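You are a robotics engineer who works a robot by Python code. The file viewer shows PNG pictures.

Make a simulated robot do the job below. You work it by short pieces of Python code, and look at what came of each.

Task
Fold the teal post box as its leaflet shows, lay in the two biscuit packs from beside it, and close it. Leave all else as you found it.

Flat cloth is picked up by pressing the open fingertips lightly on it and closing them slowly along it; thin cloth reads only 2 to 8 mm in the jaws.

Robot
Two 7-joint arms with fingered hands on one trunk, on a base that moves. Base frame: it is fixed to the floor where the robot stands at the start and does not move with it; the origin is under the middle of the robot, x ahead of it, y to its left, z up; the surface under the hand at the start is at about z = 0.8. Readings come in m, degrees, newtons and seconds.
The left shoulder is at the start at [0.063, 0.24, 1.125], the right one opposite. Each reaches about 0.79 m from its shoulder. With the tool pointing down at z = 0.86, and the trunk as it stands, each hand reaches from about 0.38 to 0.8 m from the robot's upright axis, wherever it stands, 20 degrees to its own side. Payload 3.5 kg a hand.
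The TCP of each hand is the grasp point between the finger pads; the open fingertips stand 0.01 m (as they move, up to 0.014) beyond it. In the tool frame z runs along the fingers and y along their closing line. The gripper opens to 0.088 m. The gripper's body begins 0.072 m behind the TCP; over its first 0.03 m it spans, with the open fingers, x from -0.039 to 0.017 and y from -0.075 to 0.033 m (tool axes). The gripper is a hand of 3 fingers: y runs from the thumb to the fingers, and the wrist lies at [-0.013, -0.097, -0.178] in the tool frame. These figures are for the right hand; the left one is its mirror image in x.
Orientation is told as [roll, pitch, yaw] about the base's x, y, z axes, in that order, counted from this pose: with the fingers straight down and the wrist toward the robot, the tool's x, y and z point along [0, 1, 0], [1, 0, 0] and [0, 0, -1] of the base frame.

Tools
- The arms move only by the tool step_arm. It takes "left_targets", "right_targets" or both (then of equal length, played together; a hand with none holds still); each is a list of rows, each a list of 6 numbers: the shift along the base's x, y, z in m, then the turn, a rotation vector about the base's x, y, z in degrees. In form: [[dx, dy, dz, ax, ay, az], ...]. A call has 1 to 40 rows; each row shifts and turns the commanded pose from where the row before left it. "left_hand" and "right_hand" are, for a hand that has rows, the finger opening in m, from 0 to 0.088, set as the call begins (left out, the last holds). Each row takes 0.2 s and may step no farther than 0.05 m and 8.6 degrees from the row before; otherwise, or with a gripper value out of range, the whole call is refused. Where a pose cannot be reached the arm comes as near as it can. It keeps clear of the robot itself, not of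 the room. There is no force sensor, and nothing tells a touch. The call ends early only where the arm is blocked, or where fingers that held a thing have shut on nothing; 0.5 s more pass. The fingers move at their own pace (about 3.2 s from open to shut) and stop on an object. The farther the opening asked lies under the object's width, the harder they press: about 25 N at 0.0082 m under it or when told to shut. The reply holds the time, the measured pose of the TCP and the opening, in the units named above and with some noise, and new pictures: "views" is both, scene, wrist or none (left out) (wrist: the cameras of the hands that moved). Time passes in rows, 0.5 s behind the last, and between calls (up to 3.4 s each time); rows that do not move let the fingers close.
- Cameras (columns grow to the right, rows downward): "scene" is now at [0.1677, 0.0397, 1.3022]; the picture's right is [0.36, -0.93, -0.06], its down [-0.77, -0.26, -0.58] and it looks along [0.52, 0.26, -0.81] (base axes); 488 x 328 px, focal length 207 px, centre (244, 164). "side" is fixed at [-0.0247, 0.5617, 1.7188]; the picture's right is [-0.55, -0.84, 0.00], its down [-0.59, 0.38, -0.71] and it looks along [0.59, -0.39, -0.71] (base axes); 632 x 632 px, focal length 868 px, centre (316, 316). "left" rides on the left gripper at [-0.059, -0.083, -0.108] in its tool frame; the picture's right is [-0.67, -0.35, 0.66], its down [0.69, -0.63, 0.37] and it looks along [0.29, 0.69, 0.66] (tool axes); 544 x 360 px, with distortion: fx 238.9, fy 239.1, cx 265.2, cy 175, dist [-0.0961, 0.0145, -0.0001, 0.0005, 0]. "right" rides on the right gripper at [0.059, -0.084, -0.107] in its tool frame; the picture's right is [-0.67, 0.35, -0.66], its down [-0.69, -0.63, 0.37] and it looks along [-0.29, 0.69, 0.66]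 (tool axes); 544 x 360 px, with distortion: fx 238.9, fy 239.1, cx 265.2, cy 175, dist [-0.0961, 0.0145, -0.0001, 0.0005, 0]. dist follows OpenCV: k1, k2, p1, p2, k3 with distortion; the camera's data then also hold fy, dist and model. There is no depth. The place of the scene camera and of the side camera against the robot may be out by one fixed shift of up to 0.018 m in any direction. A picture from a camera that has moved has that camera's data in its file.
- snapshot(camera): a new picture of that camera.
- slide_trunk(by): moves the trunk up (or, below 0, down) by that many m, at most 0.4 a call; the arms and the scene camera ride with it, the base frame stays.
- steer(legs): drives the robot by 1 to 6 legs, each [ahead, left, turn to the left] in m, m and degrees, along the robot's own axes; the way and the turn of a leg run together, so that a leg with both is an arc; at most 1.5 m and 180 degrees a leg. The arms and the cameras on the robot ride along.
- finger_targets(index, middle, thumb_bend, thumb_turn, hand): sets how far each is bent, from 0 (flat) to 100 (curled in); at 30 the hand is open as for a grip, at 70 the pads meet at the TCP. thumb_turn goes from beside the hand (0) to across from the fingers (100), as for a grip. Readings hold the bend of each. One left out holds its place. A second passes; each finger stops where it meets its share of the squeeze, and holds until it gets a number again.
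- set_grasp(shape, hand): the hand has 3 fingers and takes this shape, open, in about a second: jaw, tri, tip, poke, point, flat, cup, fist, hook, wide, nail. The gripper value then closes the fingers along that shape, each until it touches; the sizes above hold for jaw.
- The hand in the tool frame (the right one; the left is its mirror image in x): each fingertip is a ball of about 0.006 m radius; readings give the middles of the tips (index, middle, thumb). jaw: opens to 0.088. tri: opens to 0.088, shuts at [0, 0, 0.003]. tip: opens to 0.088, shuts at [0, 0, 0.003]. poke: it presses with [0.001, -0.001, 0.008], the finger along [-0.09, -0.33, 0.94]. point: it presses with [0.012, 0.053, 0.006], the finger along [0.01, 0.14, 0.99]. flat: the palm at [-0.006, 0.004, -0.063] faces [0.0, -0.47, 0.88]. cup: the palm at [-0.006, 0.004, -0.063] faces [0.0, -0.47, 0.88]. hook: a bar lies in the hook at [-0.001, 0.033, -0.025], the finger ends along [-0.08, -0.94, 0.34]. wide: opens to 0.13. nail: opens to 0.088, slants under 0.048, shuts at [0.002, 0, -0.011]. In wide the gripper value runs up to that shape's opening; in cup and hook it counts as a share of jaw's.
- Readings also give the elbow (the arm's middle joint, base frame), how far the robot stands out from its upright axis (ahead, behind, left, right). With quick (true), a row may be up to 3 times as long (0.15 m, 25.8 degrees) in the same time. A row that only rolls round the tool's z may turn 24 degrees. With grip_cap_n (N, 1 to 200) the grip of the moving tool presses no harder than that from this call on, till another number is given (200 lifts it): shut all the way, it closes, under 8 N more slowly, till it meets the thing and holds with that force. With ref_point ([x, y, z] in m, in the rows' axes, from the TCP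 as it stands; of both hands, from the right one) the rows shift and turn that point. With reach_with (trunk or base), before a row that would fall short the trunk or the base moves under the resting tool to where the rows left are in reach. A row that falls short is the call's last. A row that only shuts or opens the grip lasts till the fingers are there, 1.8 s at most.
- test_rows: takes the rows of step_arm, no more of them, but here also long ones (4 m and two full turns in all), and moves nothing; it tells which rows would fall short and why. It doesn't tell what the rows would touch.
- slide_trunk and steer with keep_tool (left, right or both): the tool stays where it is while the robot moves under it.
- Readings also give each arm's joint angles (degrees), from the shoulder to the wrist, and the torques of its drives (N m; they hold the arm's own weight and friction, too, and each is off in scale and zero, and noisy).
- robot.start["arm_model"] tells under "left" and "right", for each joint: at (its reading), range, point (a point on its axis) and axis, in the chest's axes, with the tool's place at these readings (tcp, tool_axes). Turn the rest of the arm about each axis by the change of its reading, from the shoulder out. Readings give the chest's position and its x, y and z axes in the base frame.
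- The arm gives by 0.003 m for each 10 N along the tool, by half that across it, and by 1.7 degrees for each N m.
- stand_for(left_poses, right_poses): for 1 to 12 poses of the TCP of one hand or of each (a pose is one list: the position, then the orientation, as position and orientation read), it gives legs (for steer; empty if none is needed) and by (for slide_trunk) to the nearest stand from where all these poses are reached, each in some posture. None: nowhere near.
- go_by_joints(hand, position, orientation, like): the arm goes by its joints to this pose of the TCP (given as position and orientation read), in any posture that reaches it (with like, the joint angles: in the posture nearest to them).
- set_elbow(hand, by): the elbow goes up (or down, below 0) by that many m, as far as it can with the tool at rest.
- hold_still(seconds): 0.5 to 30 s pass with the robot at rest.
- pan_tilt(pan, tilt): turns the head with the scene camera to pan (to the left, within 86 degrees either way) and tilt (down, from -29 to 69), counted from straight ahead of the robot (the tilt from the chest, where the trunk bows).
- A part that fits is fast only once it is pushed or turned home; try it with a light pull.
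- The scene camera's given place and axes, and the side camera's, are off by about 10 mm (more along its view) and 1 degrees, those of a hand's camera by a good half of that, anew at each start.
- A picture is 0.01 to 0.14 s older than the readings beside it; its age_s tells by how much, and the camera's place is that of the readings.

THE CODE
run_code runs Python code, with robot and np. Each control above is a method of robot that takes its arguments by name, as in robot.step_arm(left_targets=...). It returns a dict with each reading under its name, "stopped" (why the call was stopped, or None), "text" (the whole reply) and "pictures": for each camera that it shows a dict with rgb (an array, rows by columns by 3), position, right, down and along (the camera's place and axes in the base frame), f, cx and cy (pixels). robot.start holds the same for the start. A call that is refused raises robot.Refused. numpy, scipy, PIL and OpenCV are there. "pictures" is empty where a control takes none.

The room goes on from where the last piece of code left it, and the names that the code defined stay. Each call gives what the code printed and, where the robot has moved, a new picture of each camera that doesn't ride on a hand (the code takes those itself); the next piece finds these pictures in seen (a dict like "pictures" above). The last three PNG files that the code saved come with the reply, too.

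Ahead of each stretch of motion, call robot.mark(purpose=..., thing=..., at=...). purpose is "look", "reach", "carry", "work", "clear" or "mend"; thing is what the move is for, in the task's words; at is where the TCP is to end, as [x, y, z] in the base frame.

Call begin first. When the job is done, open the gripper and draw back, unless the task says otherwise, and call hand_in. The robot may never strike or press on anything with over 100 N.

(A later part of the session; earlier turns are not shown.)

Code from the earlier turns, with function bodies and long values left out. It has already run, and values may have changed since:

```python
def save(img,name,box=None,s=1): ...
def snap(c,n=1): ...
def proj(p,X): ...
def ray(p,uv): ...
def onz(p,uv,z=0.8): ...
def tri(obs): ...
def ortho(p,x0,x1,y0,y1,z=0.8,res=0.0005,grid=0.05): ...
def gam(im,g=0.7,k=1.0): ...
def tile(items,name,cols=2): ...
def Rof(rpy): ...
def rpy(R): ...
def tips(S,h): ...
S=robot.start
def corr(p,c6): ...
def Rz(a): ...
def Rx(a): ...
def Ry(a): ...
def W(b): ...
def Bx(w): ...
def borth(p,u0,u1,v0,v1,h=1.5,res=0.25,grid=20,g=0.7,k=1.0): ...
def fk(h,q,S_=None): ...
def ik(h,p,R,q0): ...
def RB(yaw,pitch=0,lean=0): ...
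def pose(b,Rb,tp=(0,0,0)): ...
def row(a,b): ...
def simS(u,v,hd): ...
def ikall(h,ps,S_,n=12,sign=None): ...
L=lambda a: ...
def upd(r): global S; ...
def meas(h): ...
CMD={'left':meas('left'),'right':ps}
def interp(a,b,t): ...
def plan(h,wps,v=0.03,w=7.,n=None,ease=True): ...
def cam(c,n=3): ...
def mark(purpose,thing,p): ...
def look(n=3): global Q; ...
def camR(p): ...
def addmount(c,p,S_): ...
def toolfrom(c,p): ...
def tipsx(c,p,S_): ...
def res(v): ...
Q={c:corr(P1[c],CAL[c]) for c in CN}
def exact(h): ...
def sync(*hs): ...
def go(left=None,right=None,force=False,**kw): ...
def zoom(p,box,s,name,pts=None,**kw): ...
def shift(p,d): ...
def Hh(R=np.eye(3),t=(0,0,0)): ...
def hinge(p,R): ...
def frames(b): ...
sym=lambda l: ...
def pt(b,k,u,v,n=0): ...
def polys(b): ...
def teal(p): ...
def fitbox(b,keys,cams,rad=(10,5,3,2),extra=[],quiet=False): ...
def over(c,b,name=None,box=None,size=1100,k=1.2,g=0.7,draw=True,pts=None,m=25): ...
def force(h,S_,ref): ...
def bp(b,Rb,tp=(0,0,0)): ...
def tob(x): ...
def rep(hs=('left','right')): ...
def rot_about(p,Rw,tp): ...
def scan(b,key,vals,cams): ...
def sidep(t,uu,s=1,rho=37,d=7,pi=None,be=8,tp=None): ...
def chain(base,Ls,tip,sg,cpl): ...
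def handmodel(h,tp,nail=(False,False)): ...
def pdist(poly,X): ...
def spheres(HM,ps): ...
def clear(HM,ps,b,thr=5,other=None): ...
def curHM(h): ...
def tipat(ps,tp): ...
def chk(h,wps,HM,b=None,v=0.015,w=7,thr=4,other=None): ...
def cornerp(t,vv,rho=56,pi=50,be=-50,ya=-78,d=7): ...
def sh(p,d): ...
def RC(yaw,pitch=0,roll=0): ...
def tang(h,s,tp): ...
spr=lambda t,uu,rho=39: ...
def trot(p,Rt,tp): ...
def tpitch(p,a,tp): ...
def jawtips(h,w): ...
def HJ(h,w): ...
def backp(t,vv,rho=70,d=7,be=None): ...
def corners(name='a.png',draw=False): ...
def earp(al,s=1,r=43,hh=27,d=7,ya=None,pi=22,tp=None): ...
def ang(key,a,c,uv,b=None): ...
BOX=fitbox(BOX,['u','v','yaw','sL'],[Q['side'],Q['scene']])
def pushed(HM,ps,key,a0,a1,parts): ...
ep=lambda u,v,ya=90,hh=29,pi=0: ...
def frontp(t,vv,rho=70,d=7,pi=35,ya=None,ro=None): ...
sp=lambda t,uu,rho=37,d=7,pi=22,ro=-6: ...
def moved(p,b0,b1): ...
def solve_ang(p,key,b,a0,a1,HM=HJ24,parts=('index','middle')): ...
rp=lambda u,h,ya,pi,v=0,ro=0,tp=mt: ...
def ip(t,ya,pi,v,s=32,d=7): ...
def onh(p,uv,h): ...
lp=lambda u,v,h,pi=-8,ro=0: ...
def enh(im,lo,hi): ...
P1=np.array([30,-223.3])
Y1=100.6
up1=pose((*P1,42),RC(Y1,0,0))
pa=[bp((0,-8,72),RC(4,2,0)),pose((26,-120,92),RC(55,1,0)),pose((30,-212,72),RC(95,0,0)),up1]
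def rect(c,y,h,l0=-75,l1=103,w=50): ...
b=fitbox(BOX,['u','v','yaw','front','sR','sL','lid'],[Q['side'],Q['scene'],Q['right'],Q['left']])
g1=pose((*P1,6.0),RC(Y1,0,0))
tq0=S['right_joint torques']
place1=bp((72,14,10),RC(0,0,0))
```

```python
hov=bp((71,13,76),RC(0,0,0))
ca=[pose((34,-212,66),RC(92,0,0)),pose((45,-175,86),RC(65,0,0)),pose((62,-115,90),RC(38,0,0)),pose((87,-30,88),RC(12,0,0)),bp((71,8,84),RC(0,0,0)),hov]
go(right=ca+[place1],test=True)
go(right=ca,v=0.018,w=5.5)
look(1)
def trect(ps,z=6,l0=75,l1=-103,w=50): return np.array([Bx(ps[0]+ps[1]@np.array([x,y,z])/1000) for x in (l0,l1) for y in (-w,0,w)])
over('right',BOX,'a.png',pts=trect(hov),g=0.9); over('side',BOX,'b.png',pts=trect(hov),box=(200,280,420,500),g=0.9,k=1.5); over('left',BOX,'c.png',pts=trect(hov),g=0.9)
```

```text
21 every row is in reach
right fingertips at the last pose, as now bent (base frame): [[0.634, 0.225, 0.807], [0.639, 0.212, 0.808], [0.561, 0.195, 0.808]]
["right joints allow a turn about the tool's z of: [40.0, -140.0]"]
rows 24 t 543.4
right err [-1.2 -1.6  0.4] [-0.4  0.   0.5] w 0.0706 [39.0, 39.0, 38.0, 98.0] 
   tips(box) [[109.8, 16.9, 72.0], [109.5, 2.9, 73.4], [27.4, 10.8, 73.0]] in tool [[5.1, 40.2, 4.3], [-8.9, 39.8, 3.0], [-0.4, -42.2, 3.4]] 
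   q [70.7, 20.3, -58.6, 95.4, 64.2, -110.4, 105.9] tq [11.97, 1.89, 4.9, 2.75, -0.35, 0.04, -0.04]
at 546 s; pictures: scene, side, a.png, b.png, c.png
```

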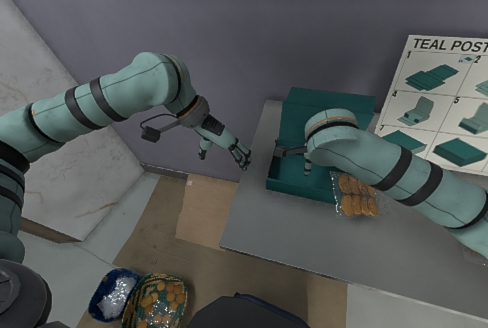

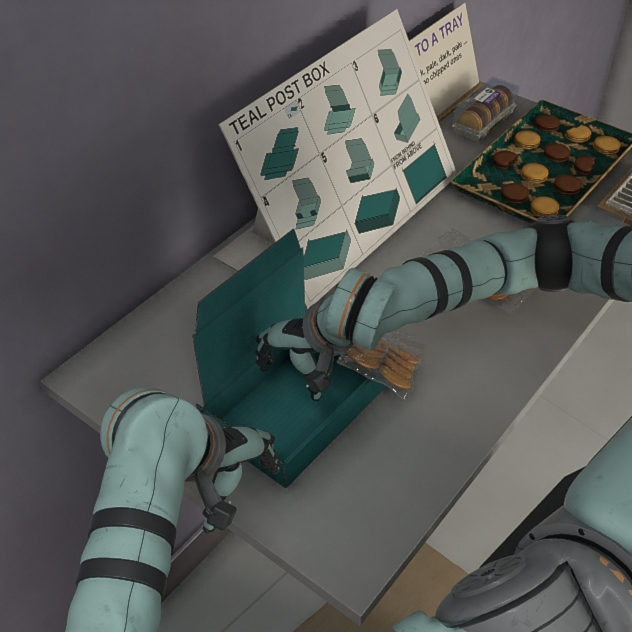

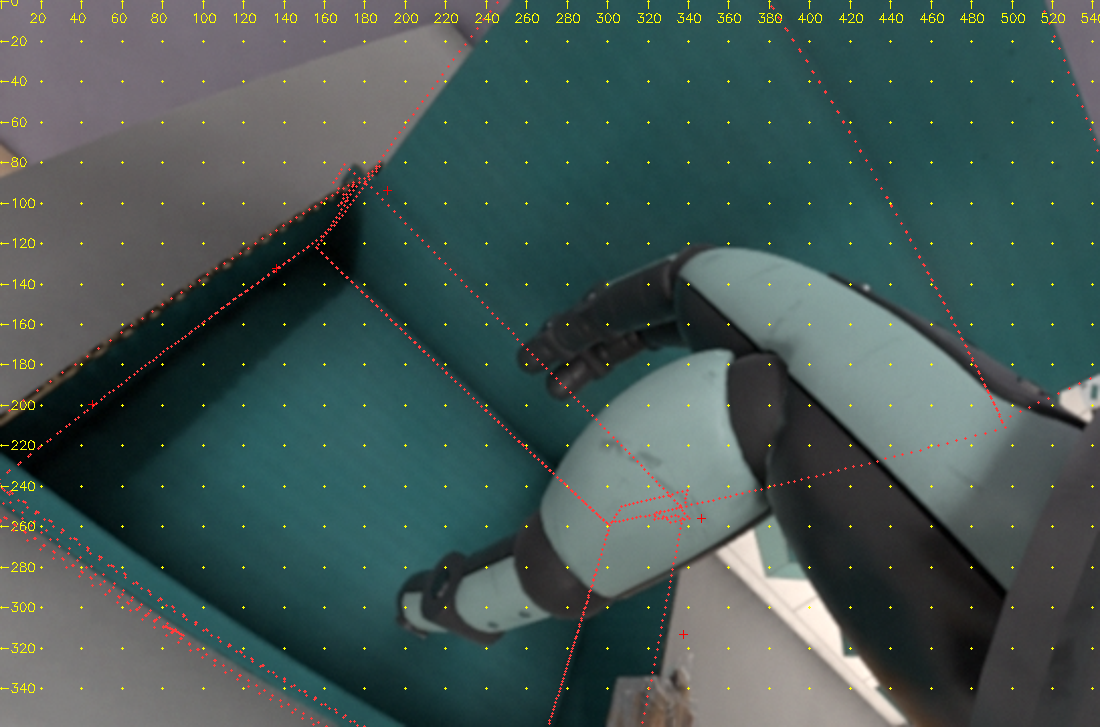

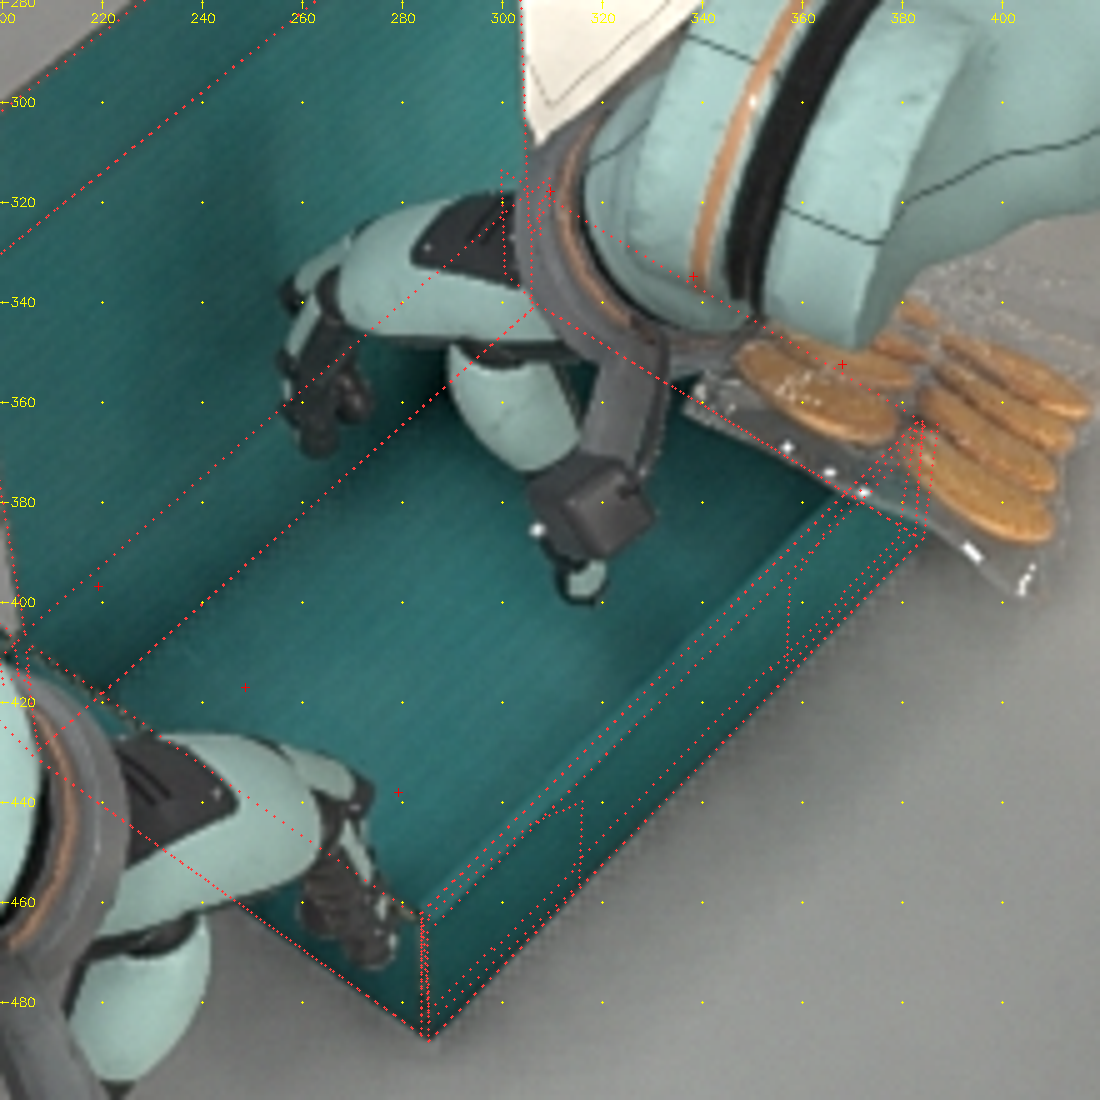

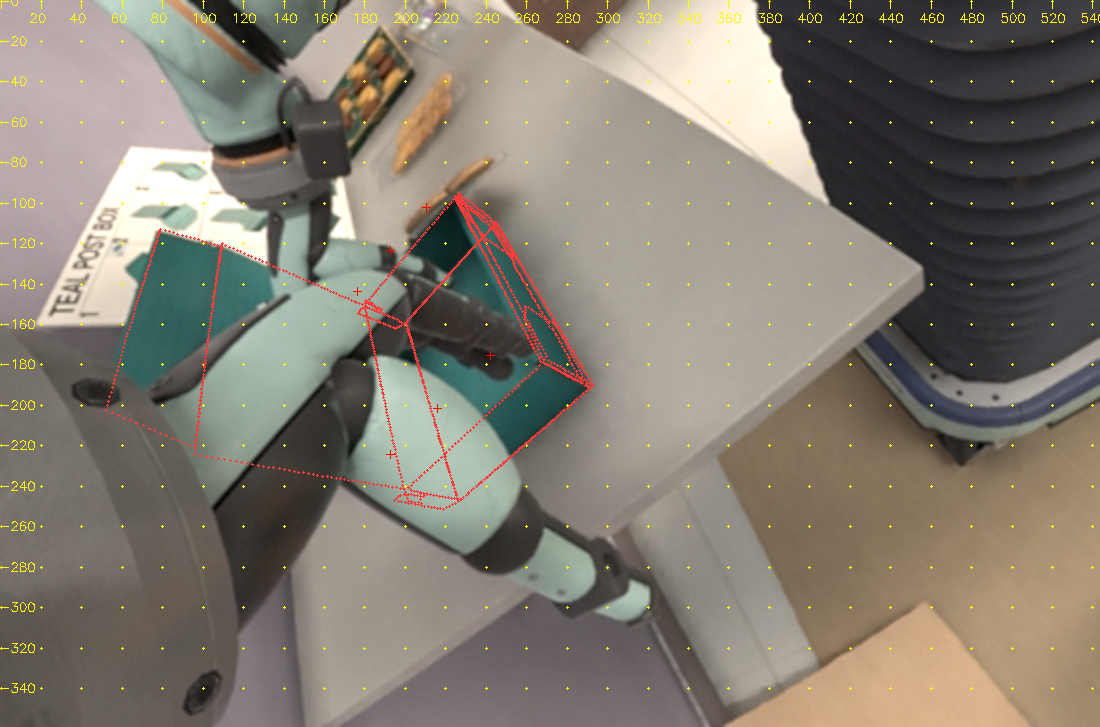

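```python
look(3)
zoom(Q['side'],(325,310,445,410),9,'a.png',k=1.5,g=1.0)
zoom(Q['scene'],(320,155,400,225),13,'b.png',k=1.5,g=1.0)
zoom(Q['left'],(180,55,270,135),11,'c.png',k=1.2,g=1.0)
```

```text
at 554 s; pictures: a.png, b.png, c.png
```

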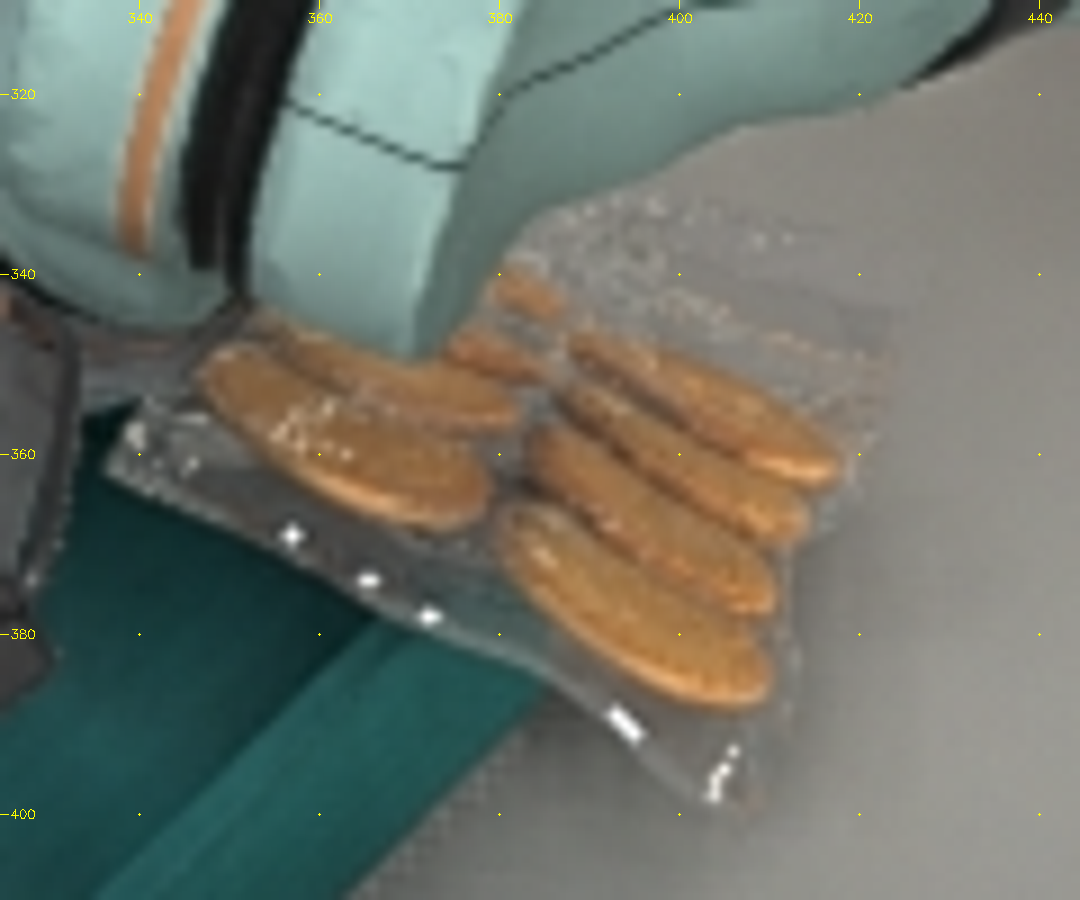

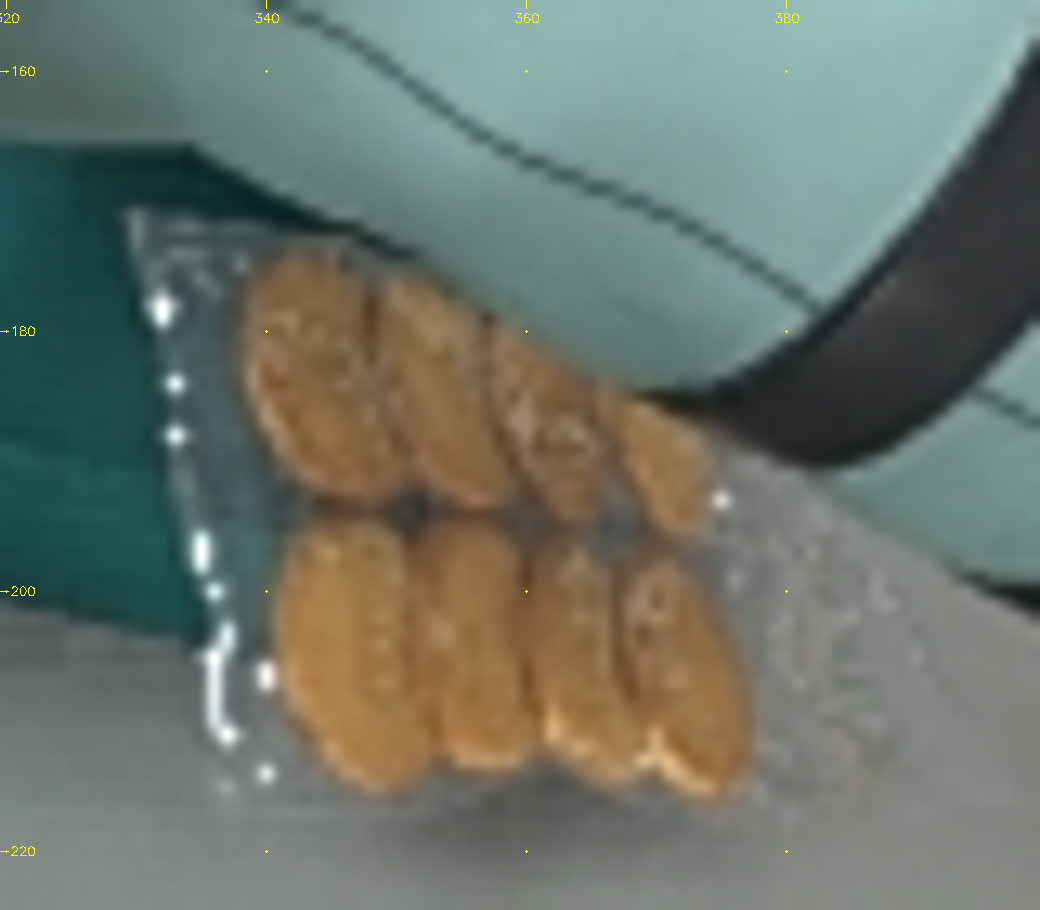

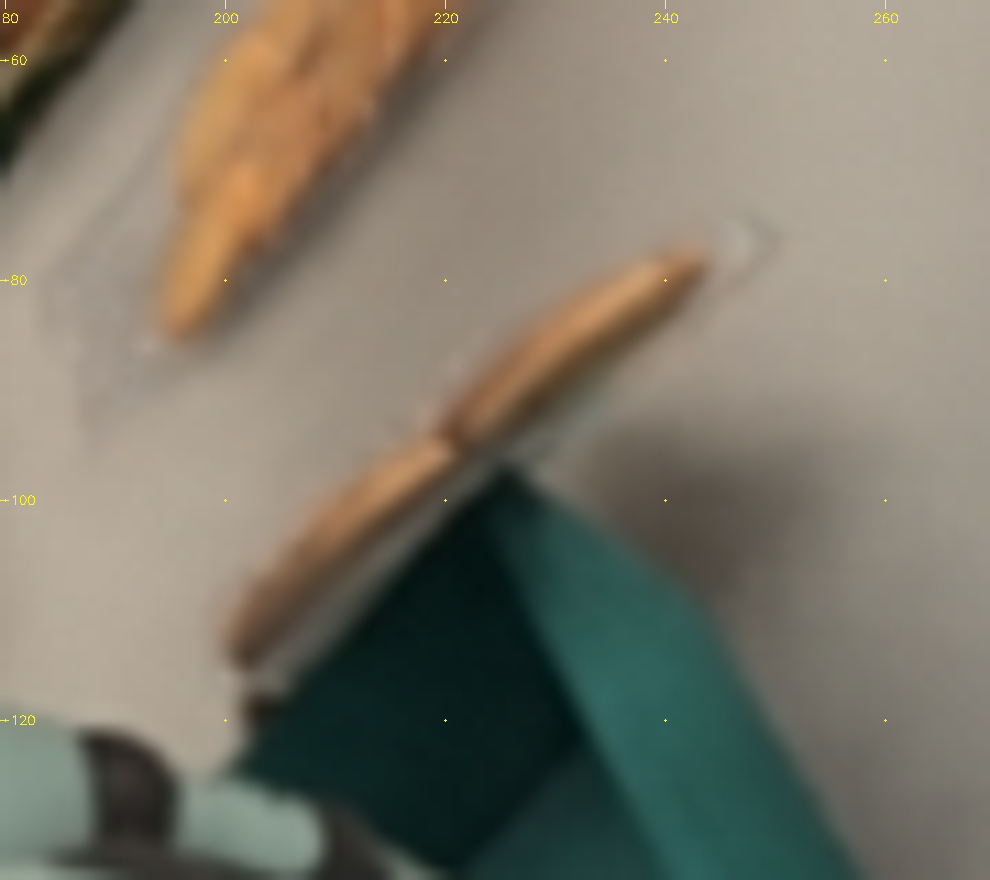

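```python
for n,a,c in [('upper far corner',(336.5,362),(329.3,170.6)),('upper near corner',(407,400),(336.5,215.5)),('b far 1',(362.8,357.7),(344.3,183.6)),('b near 1',(395.2,376.2),(347,205)),('b near 2',(396.5,367),(355.8,204.3)),('b near 3',(400.3,360.8),(364.3,205.5)),('b near 4',(402.8,354.8),(372.5,206.7)),('low near corner',(428,342),(393,216))]:
    x=tri([(Q['side'],a),(Q['scene'],c)]); print(n,np.round(Bx(x[0]),1),np.round(tob(x[0]),1),x[1])
```

```text
upper far corner [ 62.2 -17.5  94.3] [ 30.1 -34.1  94.3] [array([-0., -0.]), array([-0.,  0.])]
upper near corner [-27.  -53.3  65.6] [-62.2 -60.9  65.6] [array([-0.3, -0.4]), array([-0.1,  0.3])]
b far 1 [ 52.1 -57.1  77. ] [ 16.1 -72.5  77. ] [array([0.3, 0.8]), array([ 0.3, -0.4])]
b near 1 [  7.5 -71.5  65.1] [-29.6 -82.4  65.1] [array([0.5, 0.9]), array([ 0.2, -0.5])]
b near 2 [ 22.7 -92.4  53.5] [ -16.6 -104.7   53.5] [array([0.4, 0.9]), array([ 0.3, -0.5])]
b near 3 [  34.5 -114.8   38.7] [  -7.1 -128.1   38.7] [array([0.3, 0.5]), array([ 0.2, -0.3])]
b near 4 [  49.7 -139.4   19.2] [   5.6 -154.1   19.2] [array([0.2, 0.5]), array([ 0.2, -0.3])]
low near corner [  41.  -183.1   18.9] [  -7.4 -196.8   18.9] [array([0.1, 0.1]), array([ 0.1, -0.1])]
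at 554 s; pictures: none, as the robot has not moved
```

```python
yw=np.array([0.89,0.36,0.29]); yw/=np.linalg.norm(yw); xl=np.array([-0.457,0.739,0.5]); xl-=yw*(xl@yw); xl/=np.linalg.norm(xl); zn=np.cross(xl,yw)
Rp=np.c_[xl,yw,zn]; Cp=np.array([50,-96,52.])
pre=pose(Cp+8*xl-42*zn,Rp)
mid=interp(CMD['right'],pre,0.6); mid=(W((68,-62,140)),mid[1])
ma=[(W((95,26,112)),interp(CMD['right'],pre,0.12)[1]),mid,pose(Cp+14*xl-62*zn,Rp),pre]
def packclear(HM,ps):
    s=np.concatenate(list(spheres(HM,ps).values())); X=(s[:,:3]-Cp)@Rp-[-14,0,0]; d=np.linalg.norm(np.maximum(np.abs(X)-[89,50,8],0),axis=1)-s[:,3]; return round(d.min())
n=plan('right',ma,0.02,6)
for w_ in (70,118): print([packclear(HJ('right',w_),p) for p in plan('right',ma,0.02,6,n)]); chk('right',ma,HJ('right',w_),BOX)
gr=pose(Cp+8*xl+9*zn,Rp)
for w_ in (118,90,70,50,35): print(w_,clear(HJ('right',w_),gr,BOX,6))
go(right=ma+[gr],test=True)
```

```text
[39, 36, 32, 20, 12, 11, 22, 36, 39, 41, 40, 43, 30, 23]
[44, 42, 42, 32, 25, 27, 36, 48, 52, 53, 55, 56, 44, 37]
  right 1 / 18 ['index17/lid+ -4', 'middle11/lid+ -5']
  right 2 / 18 ['index17/lid+ -2', 'middle11/lid+ -3']
  right 3 / 18 ['index17/lid+ -0', 'middle11/lid+ -1']
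  right 4 / 18 ['index17/lid+ 4', 'middle11/lid+ 2']
118 []
90 []
70 ['middle16/sR+ 3']
50 ['middle15/sR+ -0']
35 ['middle15/sR+ -3', 'thumb11/front- 6']
12 every row is in reach
right fingertips at the last pose, as now bent (base frame): [[0.603, 0.106, 0.86], [0.613, 0.098, 0.854], [0.542, 0.058, 0.834]]
at 557 s; pictures: scene, side
```

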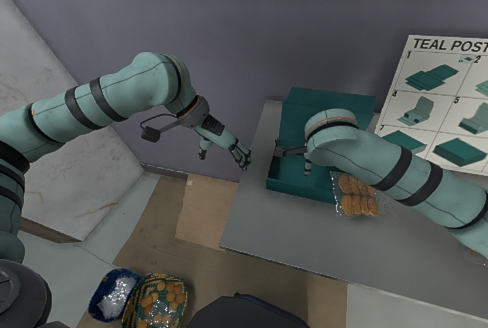

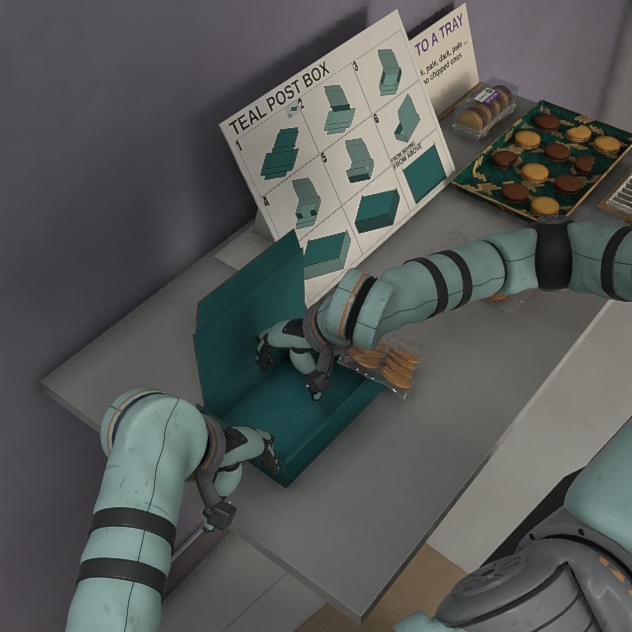

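```python
ma[0]=(W((85,28,116)),ma[0][1])
mark('mend','first biscuit pack',gr)
go(right=ma,rh=0.118,v=0.02,w=6)
look(2)
def prect(C,R_,z=0): return np.array([C+R_@[x,y,z] for x in (75,40,0,-50,-103) for y in (-50,50)])
over('right',BOX,'a.png',pts=prect(Cp,Rp),g=0.9,draw=False); over('side',BOX,'b.png',pts=prect(Cp,Rp),box=(300,270,460,420),g=0.9,k=1.5,draw=False)
i1=over('left',BOX,pts=prect(Cp,Rp),box=(150,30,290,150),g=0.9,draw=False,size=800); i2=over('scene',BOX,pts=prect(Cp,Rp),box=(300,130,440,250),g=0.9,draw=False,size=800)
save(np.vstack([i1,i2]),'c.png')
```

```text
["right joints allow a turn about the tool's z of: [80.0, -10.0]"]
rows 14 t 561.2
right err [ 0.1 -1.2  0.4] [ 0.1 -0.   0. ] w 0.1182 [19.0, 20.0, 0.0, 100.0] 
   tips(box) [[59.8, -111.8, 117.2], [66.0, -122.5, 109.9], [-58.2, -152.3, 77.7]] in tool [[5.4, 64.4, -6.2], [-8.9, 65.1, -5.8], [-0.3, -66.3, -7.7]] 
   q [30.8, 55.7, -32.1, 121.4, 66.5, -44.1, 50.6] tq [7.25, 5.54, 4.68, 2.89, -0.1, 0.36, 0.03]
at 566 s; pictures: scene, side, a.png, b.png, c.png
```

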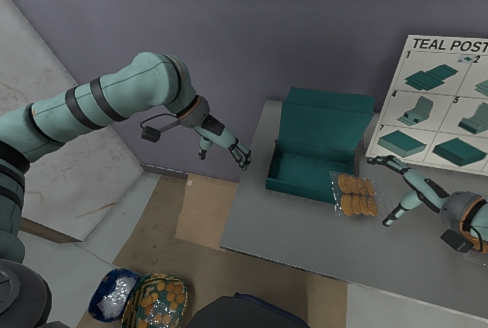

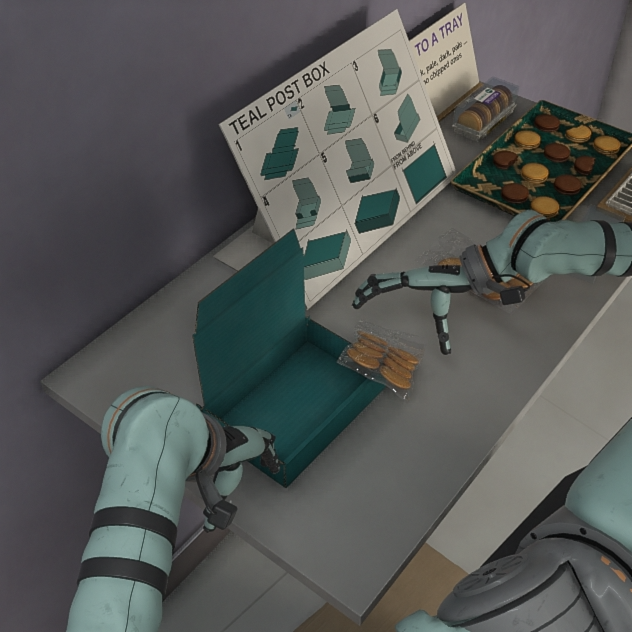

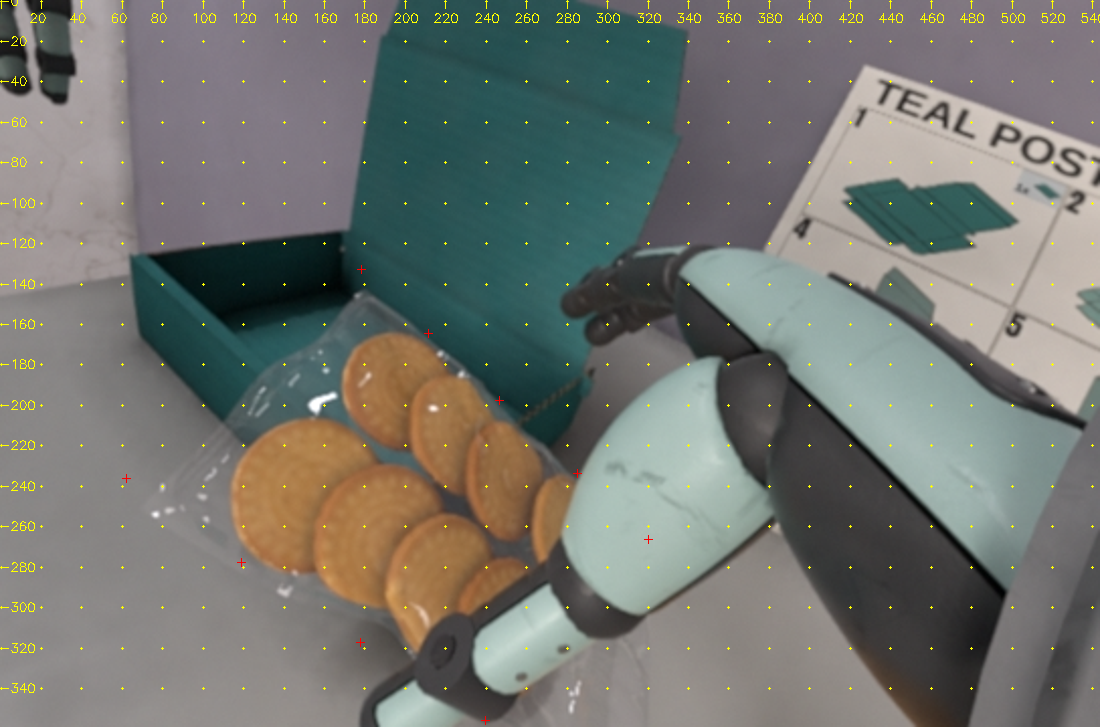

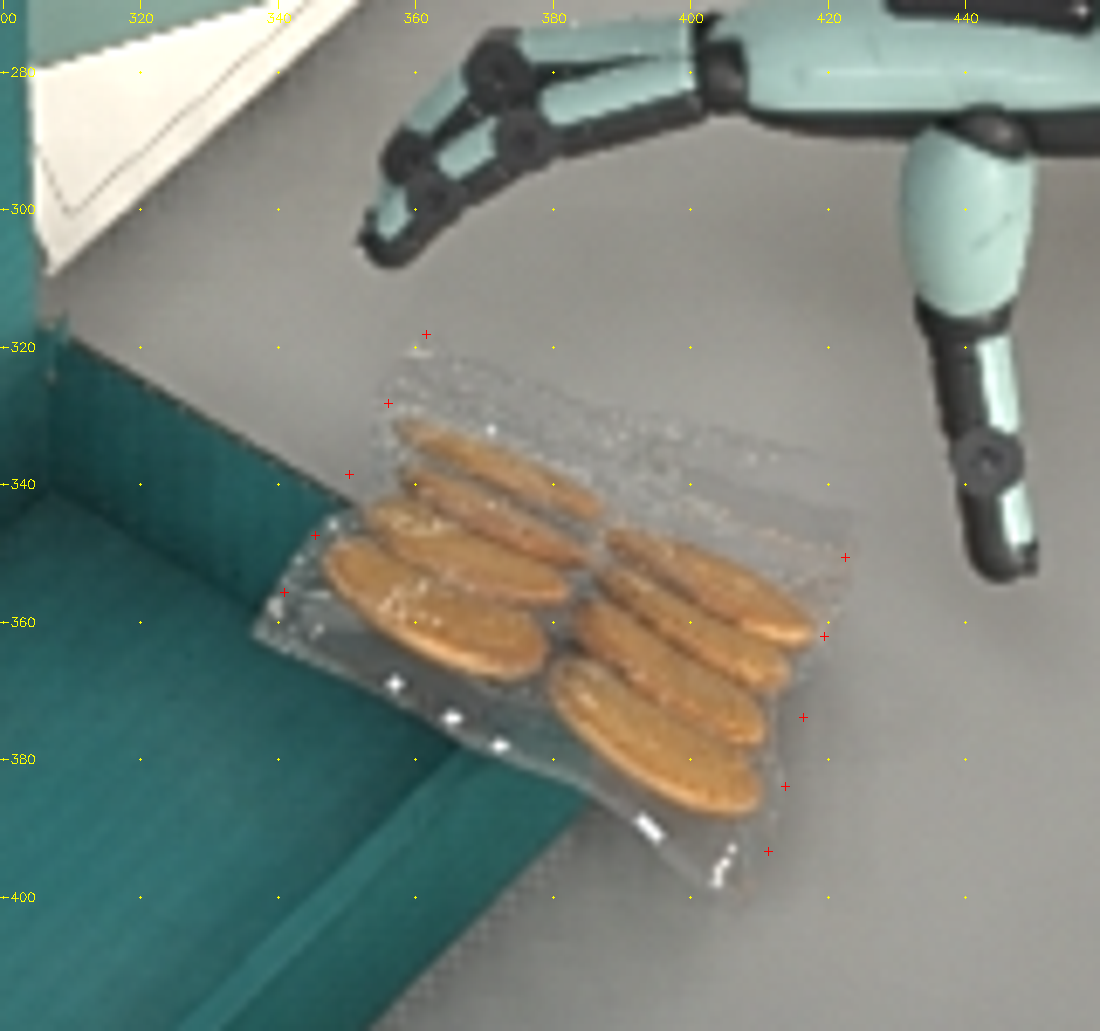

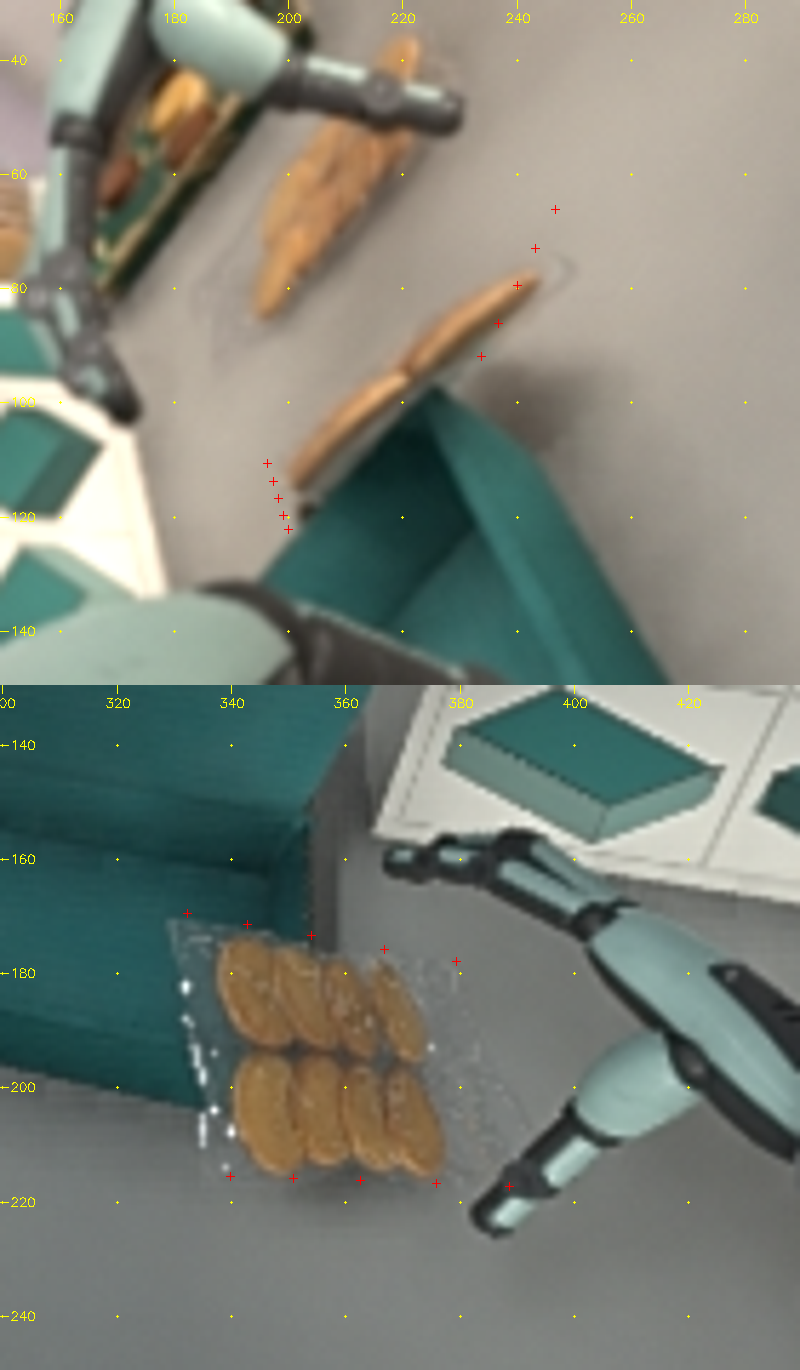

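```python
gr=pose(Cp+5*xl+9*zn-1*yw,Rp)
go(right=[gr],v=0.012,quiet=True)
go(right=[shift(gr,(0,0,2))],rh=0.078,nmin=6,ease=False,grip_cap_n=8,quiet=True); print(S['right_width'],S['right_fingertips'])
go(right=[shift(gr,(0,2,16))],rh=0.040,nmin=7,ease=False,grip_cap_n=8)
look(1)
over('right',BOX,'a.png',g=0.9,draw=False); over('side',BOX,'b.png',box=(300,270,460,420),g=0.9,k=1.5,draw=False)
i1=over('left',BOX,box=(150,30,290,150),g=0.9,draw=False,size=800); i2=over('scene',BOX,box=(300,130,440,250),g=0.9,draw=False,size=800)
save(np.vstack([i1,i2]),'c.png')
```

```text
["right joints allow a turn about the tool's z of: [90.0, -10.0]"]
["right joints allow a turn about the tool's z of: [90.0, -10.0]"]
0.0785 [[0.0047, 0.0445, 0.0044], [-0.0091, 0.0429, 0.0029], [0.0008, -0.0434, 0.0029]]
["right joints allow a turn about the tool's z of: [80.0, -10.0]"]
rows 7 t 576.6
right err [ 0.2 -2.3  0. ] [ 0.  0. -0.] w 0.0347 [55.0, 53.0, 57.0, 100.0] 
   tips(box) [[28.2, -91.6, 69.4], [35.1, -101.0, 63.1], [-8.7, -106.1, 56.0]] in tool [[4.2, 23.1, 2.7], [-8.9, 25.1, 3.2], [0.4, -18.6, 2.1]] 
   q [30.7, 48.5, -35.0, 118.3, 59.6, -45.2, 51.5] tq [7.63, 4.33, 4.62, 2.92, 0.02, 0.54, -0.06]
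at 580 s; pictures: scene, side, a.png, b.png, c.png
```

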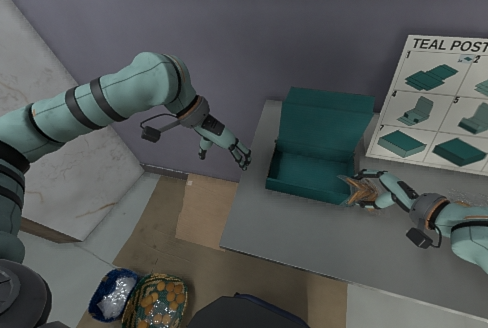

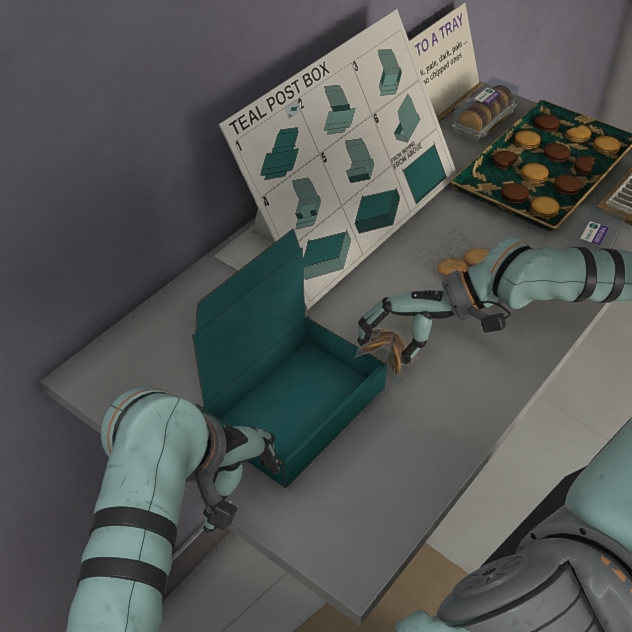

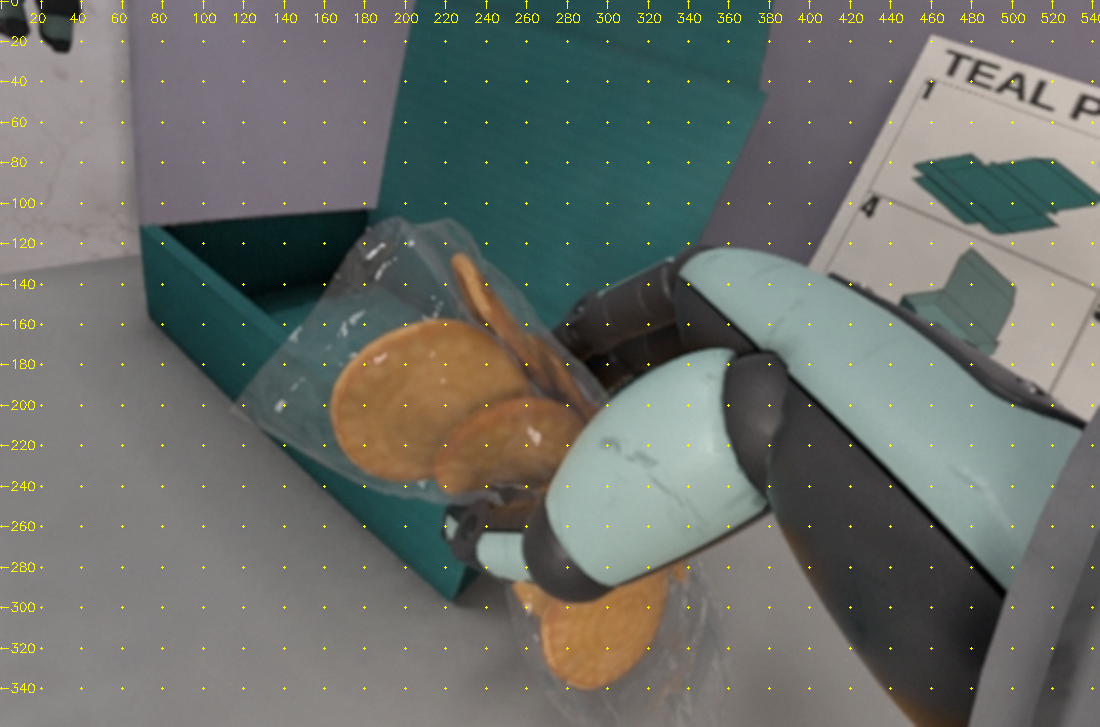

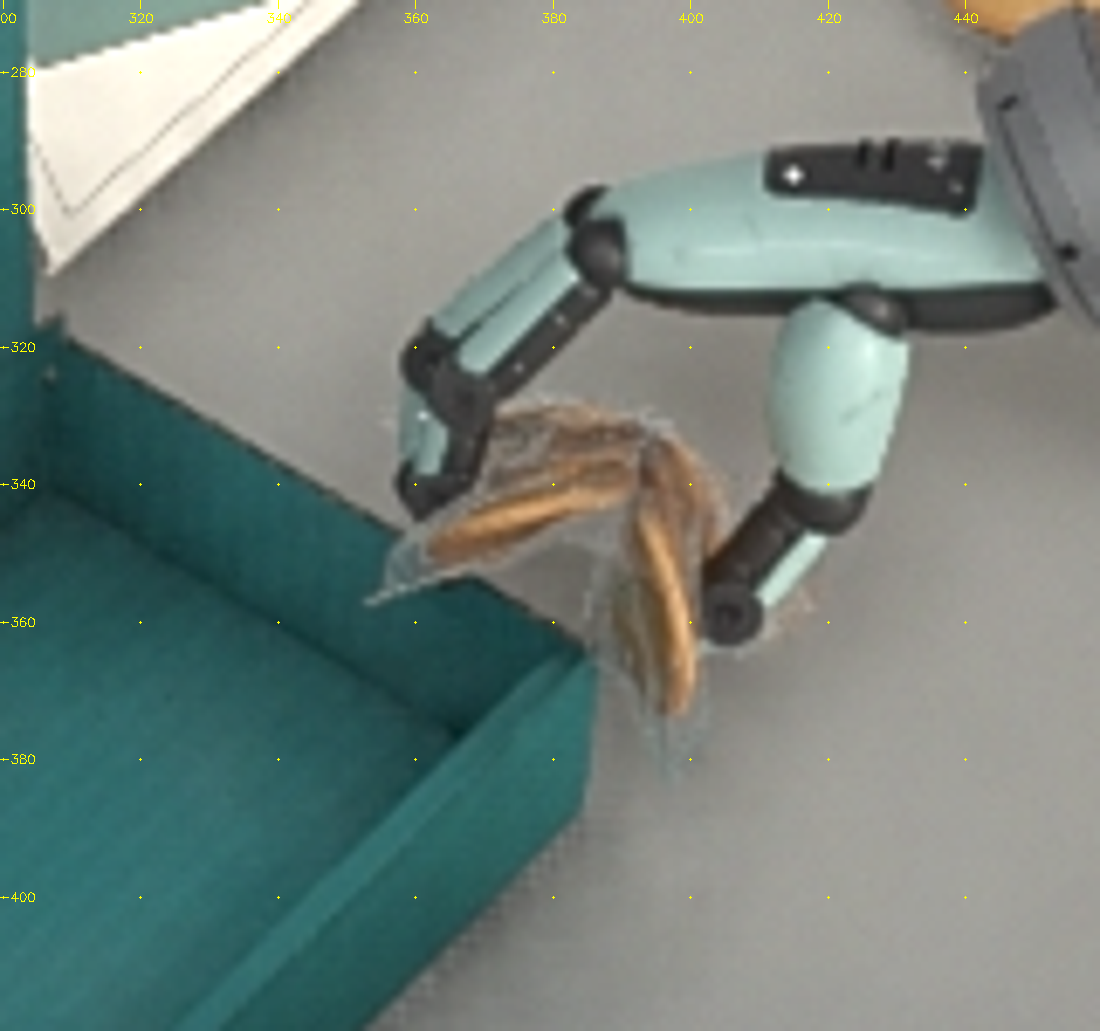

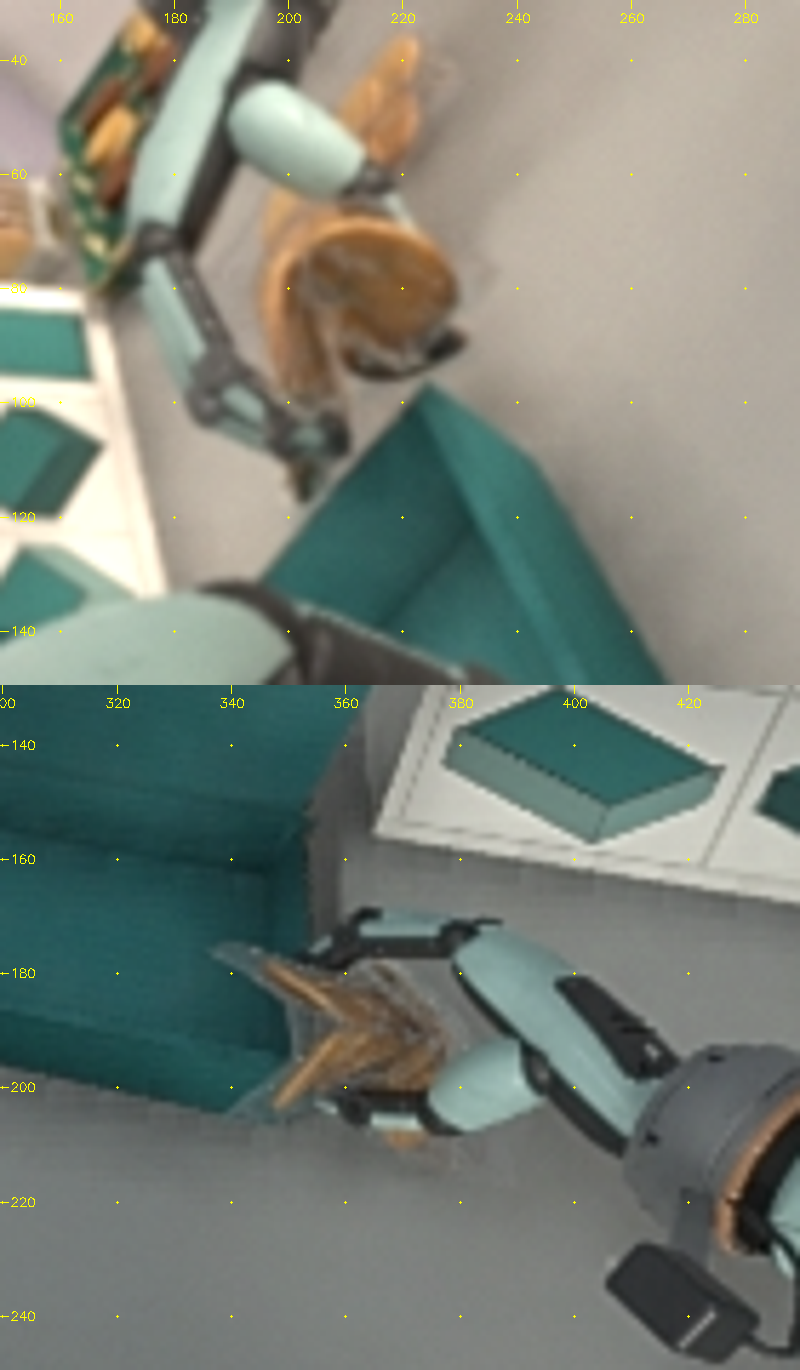

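```python
def intool(X,h='right'): return np.round(CMD[h][1].T@(X-CMD[h][0])*1000,1)
for n,o in [('far',[('side',(352.7,357)),('scene',(336.5,175.3))]),('near',[('side',(397,384)),('scene',(338,204.5)),('right',(114,201))]),('ridge',[('side',(387,342)),('right',(194,108))])]:
    x=tri([(Q[c],uv) for c,uv in o]); print(n,intool(x[0]),x[1])
b=fitbox(BOX,['u','v','yaw'],[Q['side'],Q['scene'],Q['right'],Q['left']]); BOX.update(b)
```

```text
far [55.7 31.8 -1.2] [array([0., 0.]), array([ 0., -0.])]
near [ 58.5 -32.8   3.2] [array([-0.9,  0.8]), array([0.9, 0.5]), array([ 0.4, -2.2])]
ridge [ 59.7   1.2 -39.5] [array([0.6, 2.2]), array([ 6.3, -3.5])]
{'u': 29.6, 'v': 13.7, 'yaw': 5.8} n 890 med 0.61
at 580 s; pictures: none, as the robot has not moved
```

```python
hov=bp((72,36,84),RC(0,0,0)); c0=CMD['right']
place1=bp((72,33,14),RC(0,0,0))
cb=[(W((62,-85,92)),interp(c0,hov,.55)[1]),(W((82,-32,100)),interp(c0,hov,.92)[1]),bp((71,24,96),RC(0,0,0)),hov,bp((72,36,40),RC(0,0,0)),place1]
mark('carry','first biscuit pack',place1)
go(right=cb,v=0.015,w=5.5)
look(1)
b=fitbox(BOX,['u','v','yaw'],[Q['side'],Q['scene'],Q['left']])
over('right',BOX,'a.png',g=0.8,draw=False); over('side',BOX,'b.png',box=(200,290,420,500),g=0.9,k=1.5,draw=False)
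i1=over('left',BOX,box=(150,80,320,260),g=0.9,draw=False,size=800); i2=over('scene',BOX,box=(250,110,380,230),g=0.9,draw=False,size=800)
save(i2,'c.png')
```

```text
["right joints allow a turn about the tool's z of: [50.0, -130.0]"]
rows 23 t 585.6
right err [-1.1 -2.4  0.6] [-0.2 -0.1  0.3] w 0.0325 [55.0, 57.0, 55.0, 100.0] 
   tips(box) [[93.8, 35.5, 12.6], [91.4, 22.0, 12.0], [51.0, 30.9, 11.9]] in tool [[4.6, 23.2, 2.1], [-8.8, 20.7, 2.7], [0.3, -19.6, 2.7]] 
   q [63.9, 13.9, -59.3, 87.3, 50.9, -102.0, 99.8] tq [11.31, -0.3, 4.78, 2.54, -0.39, -0.13, 0.01]
{'u': 29.1, 'v': 13.8, 'yaw': 5.8} n 675 med 0.42
at 589 s; pictures: scene, side, a.png, b.png, c.png
```

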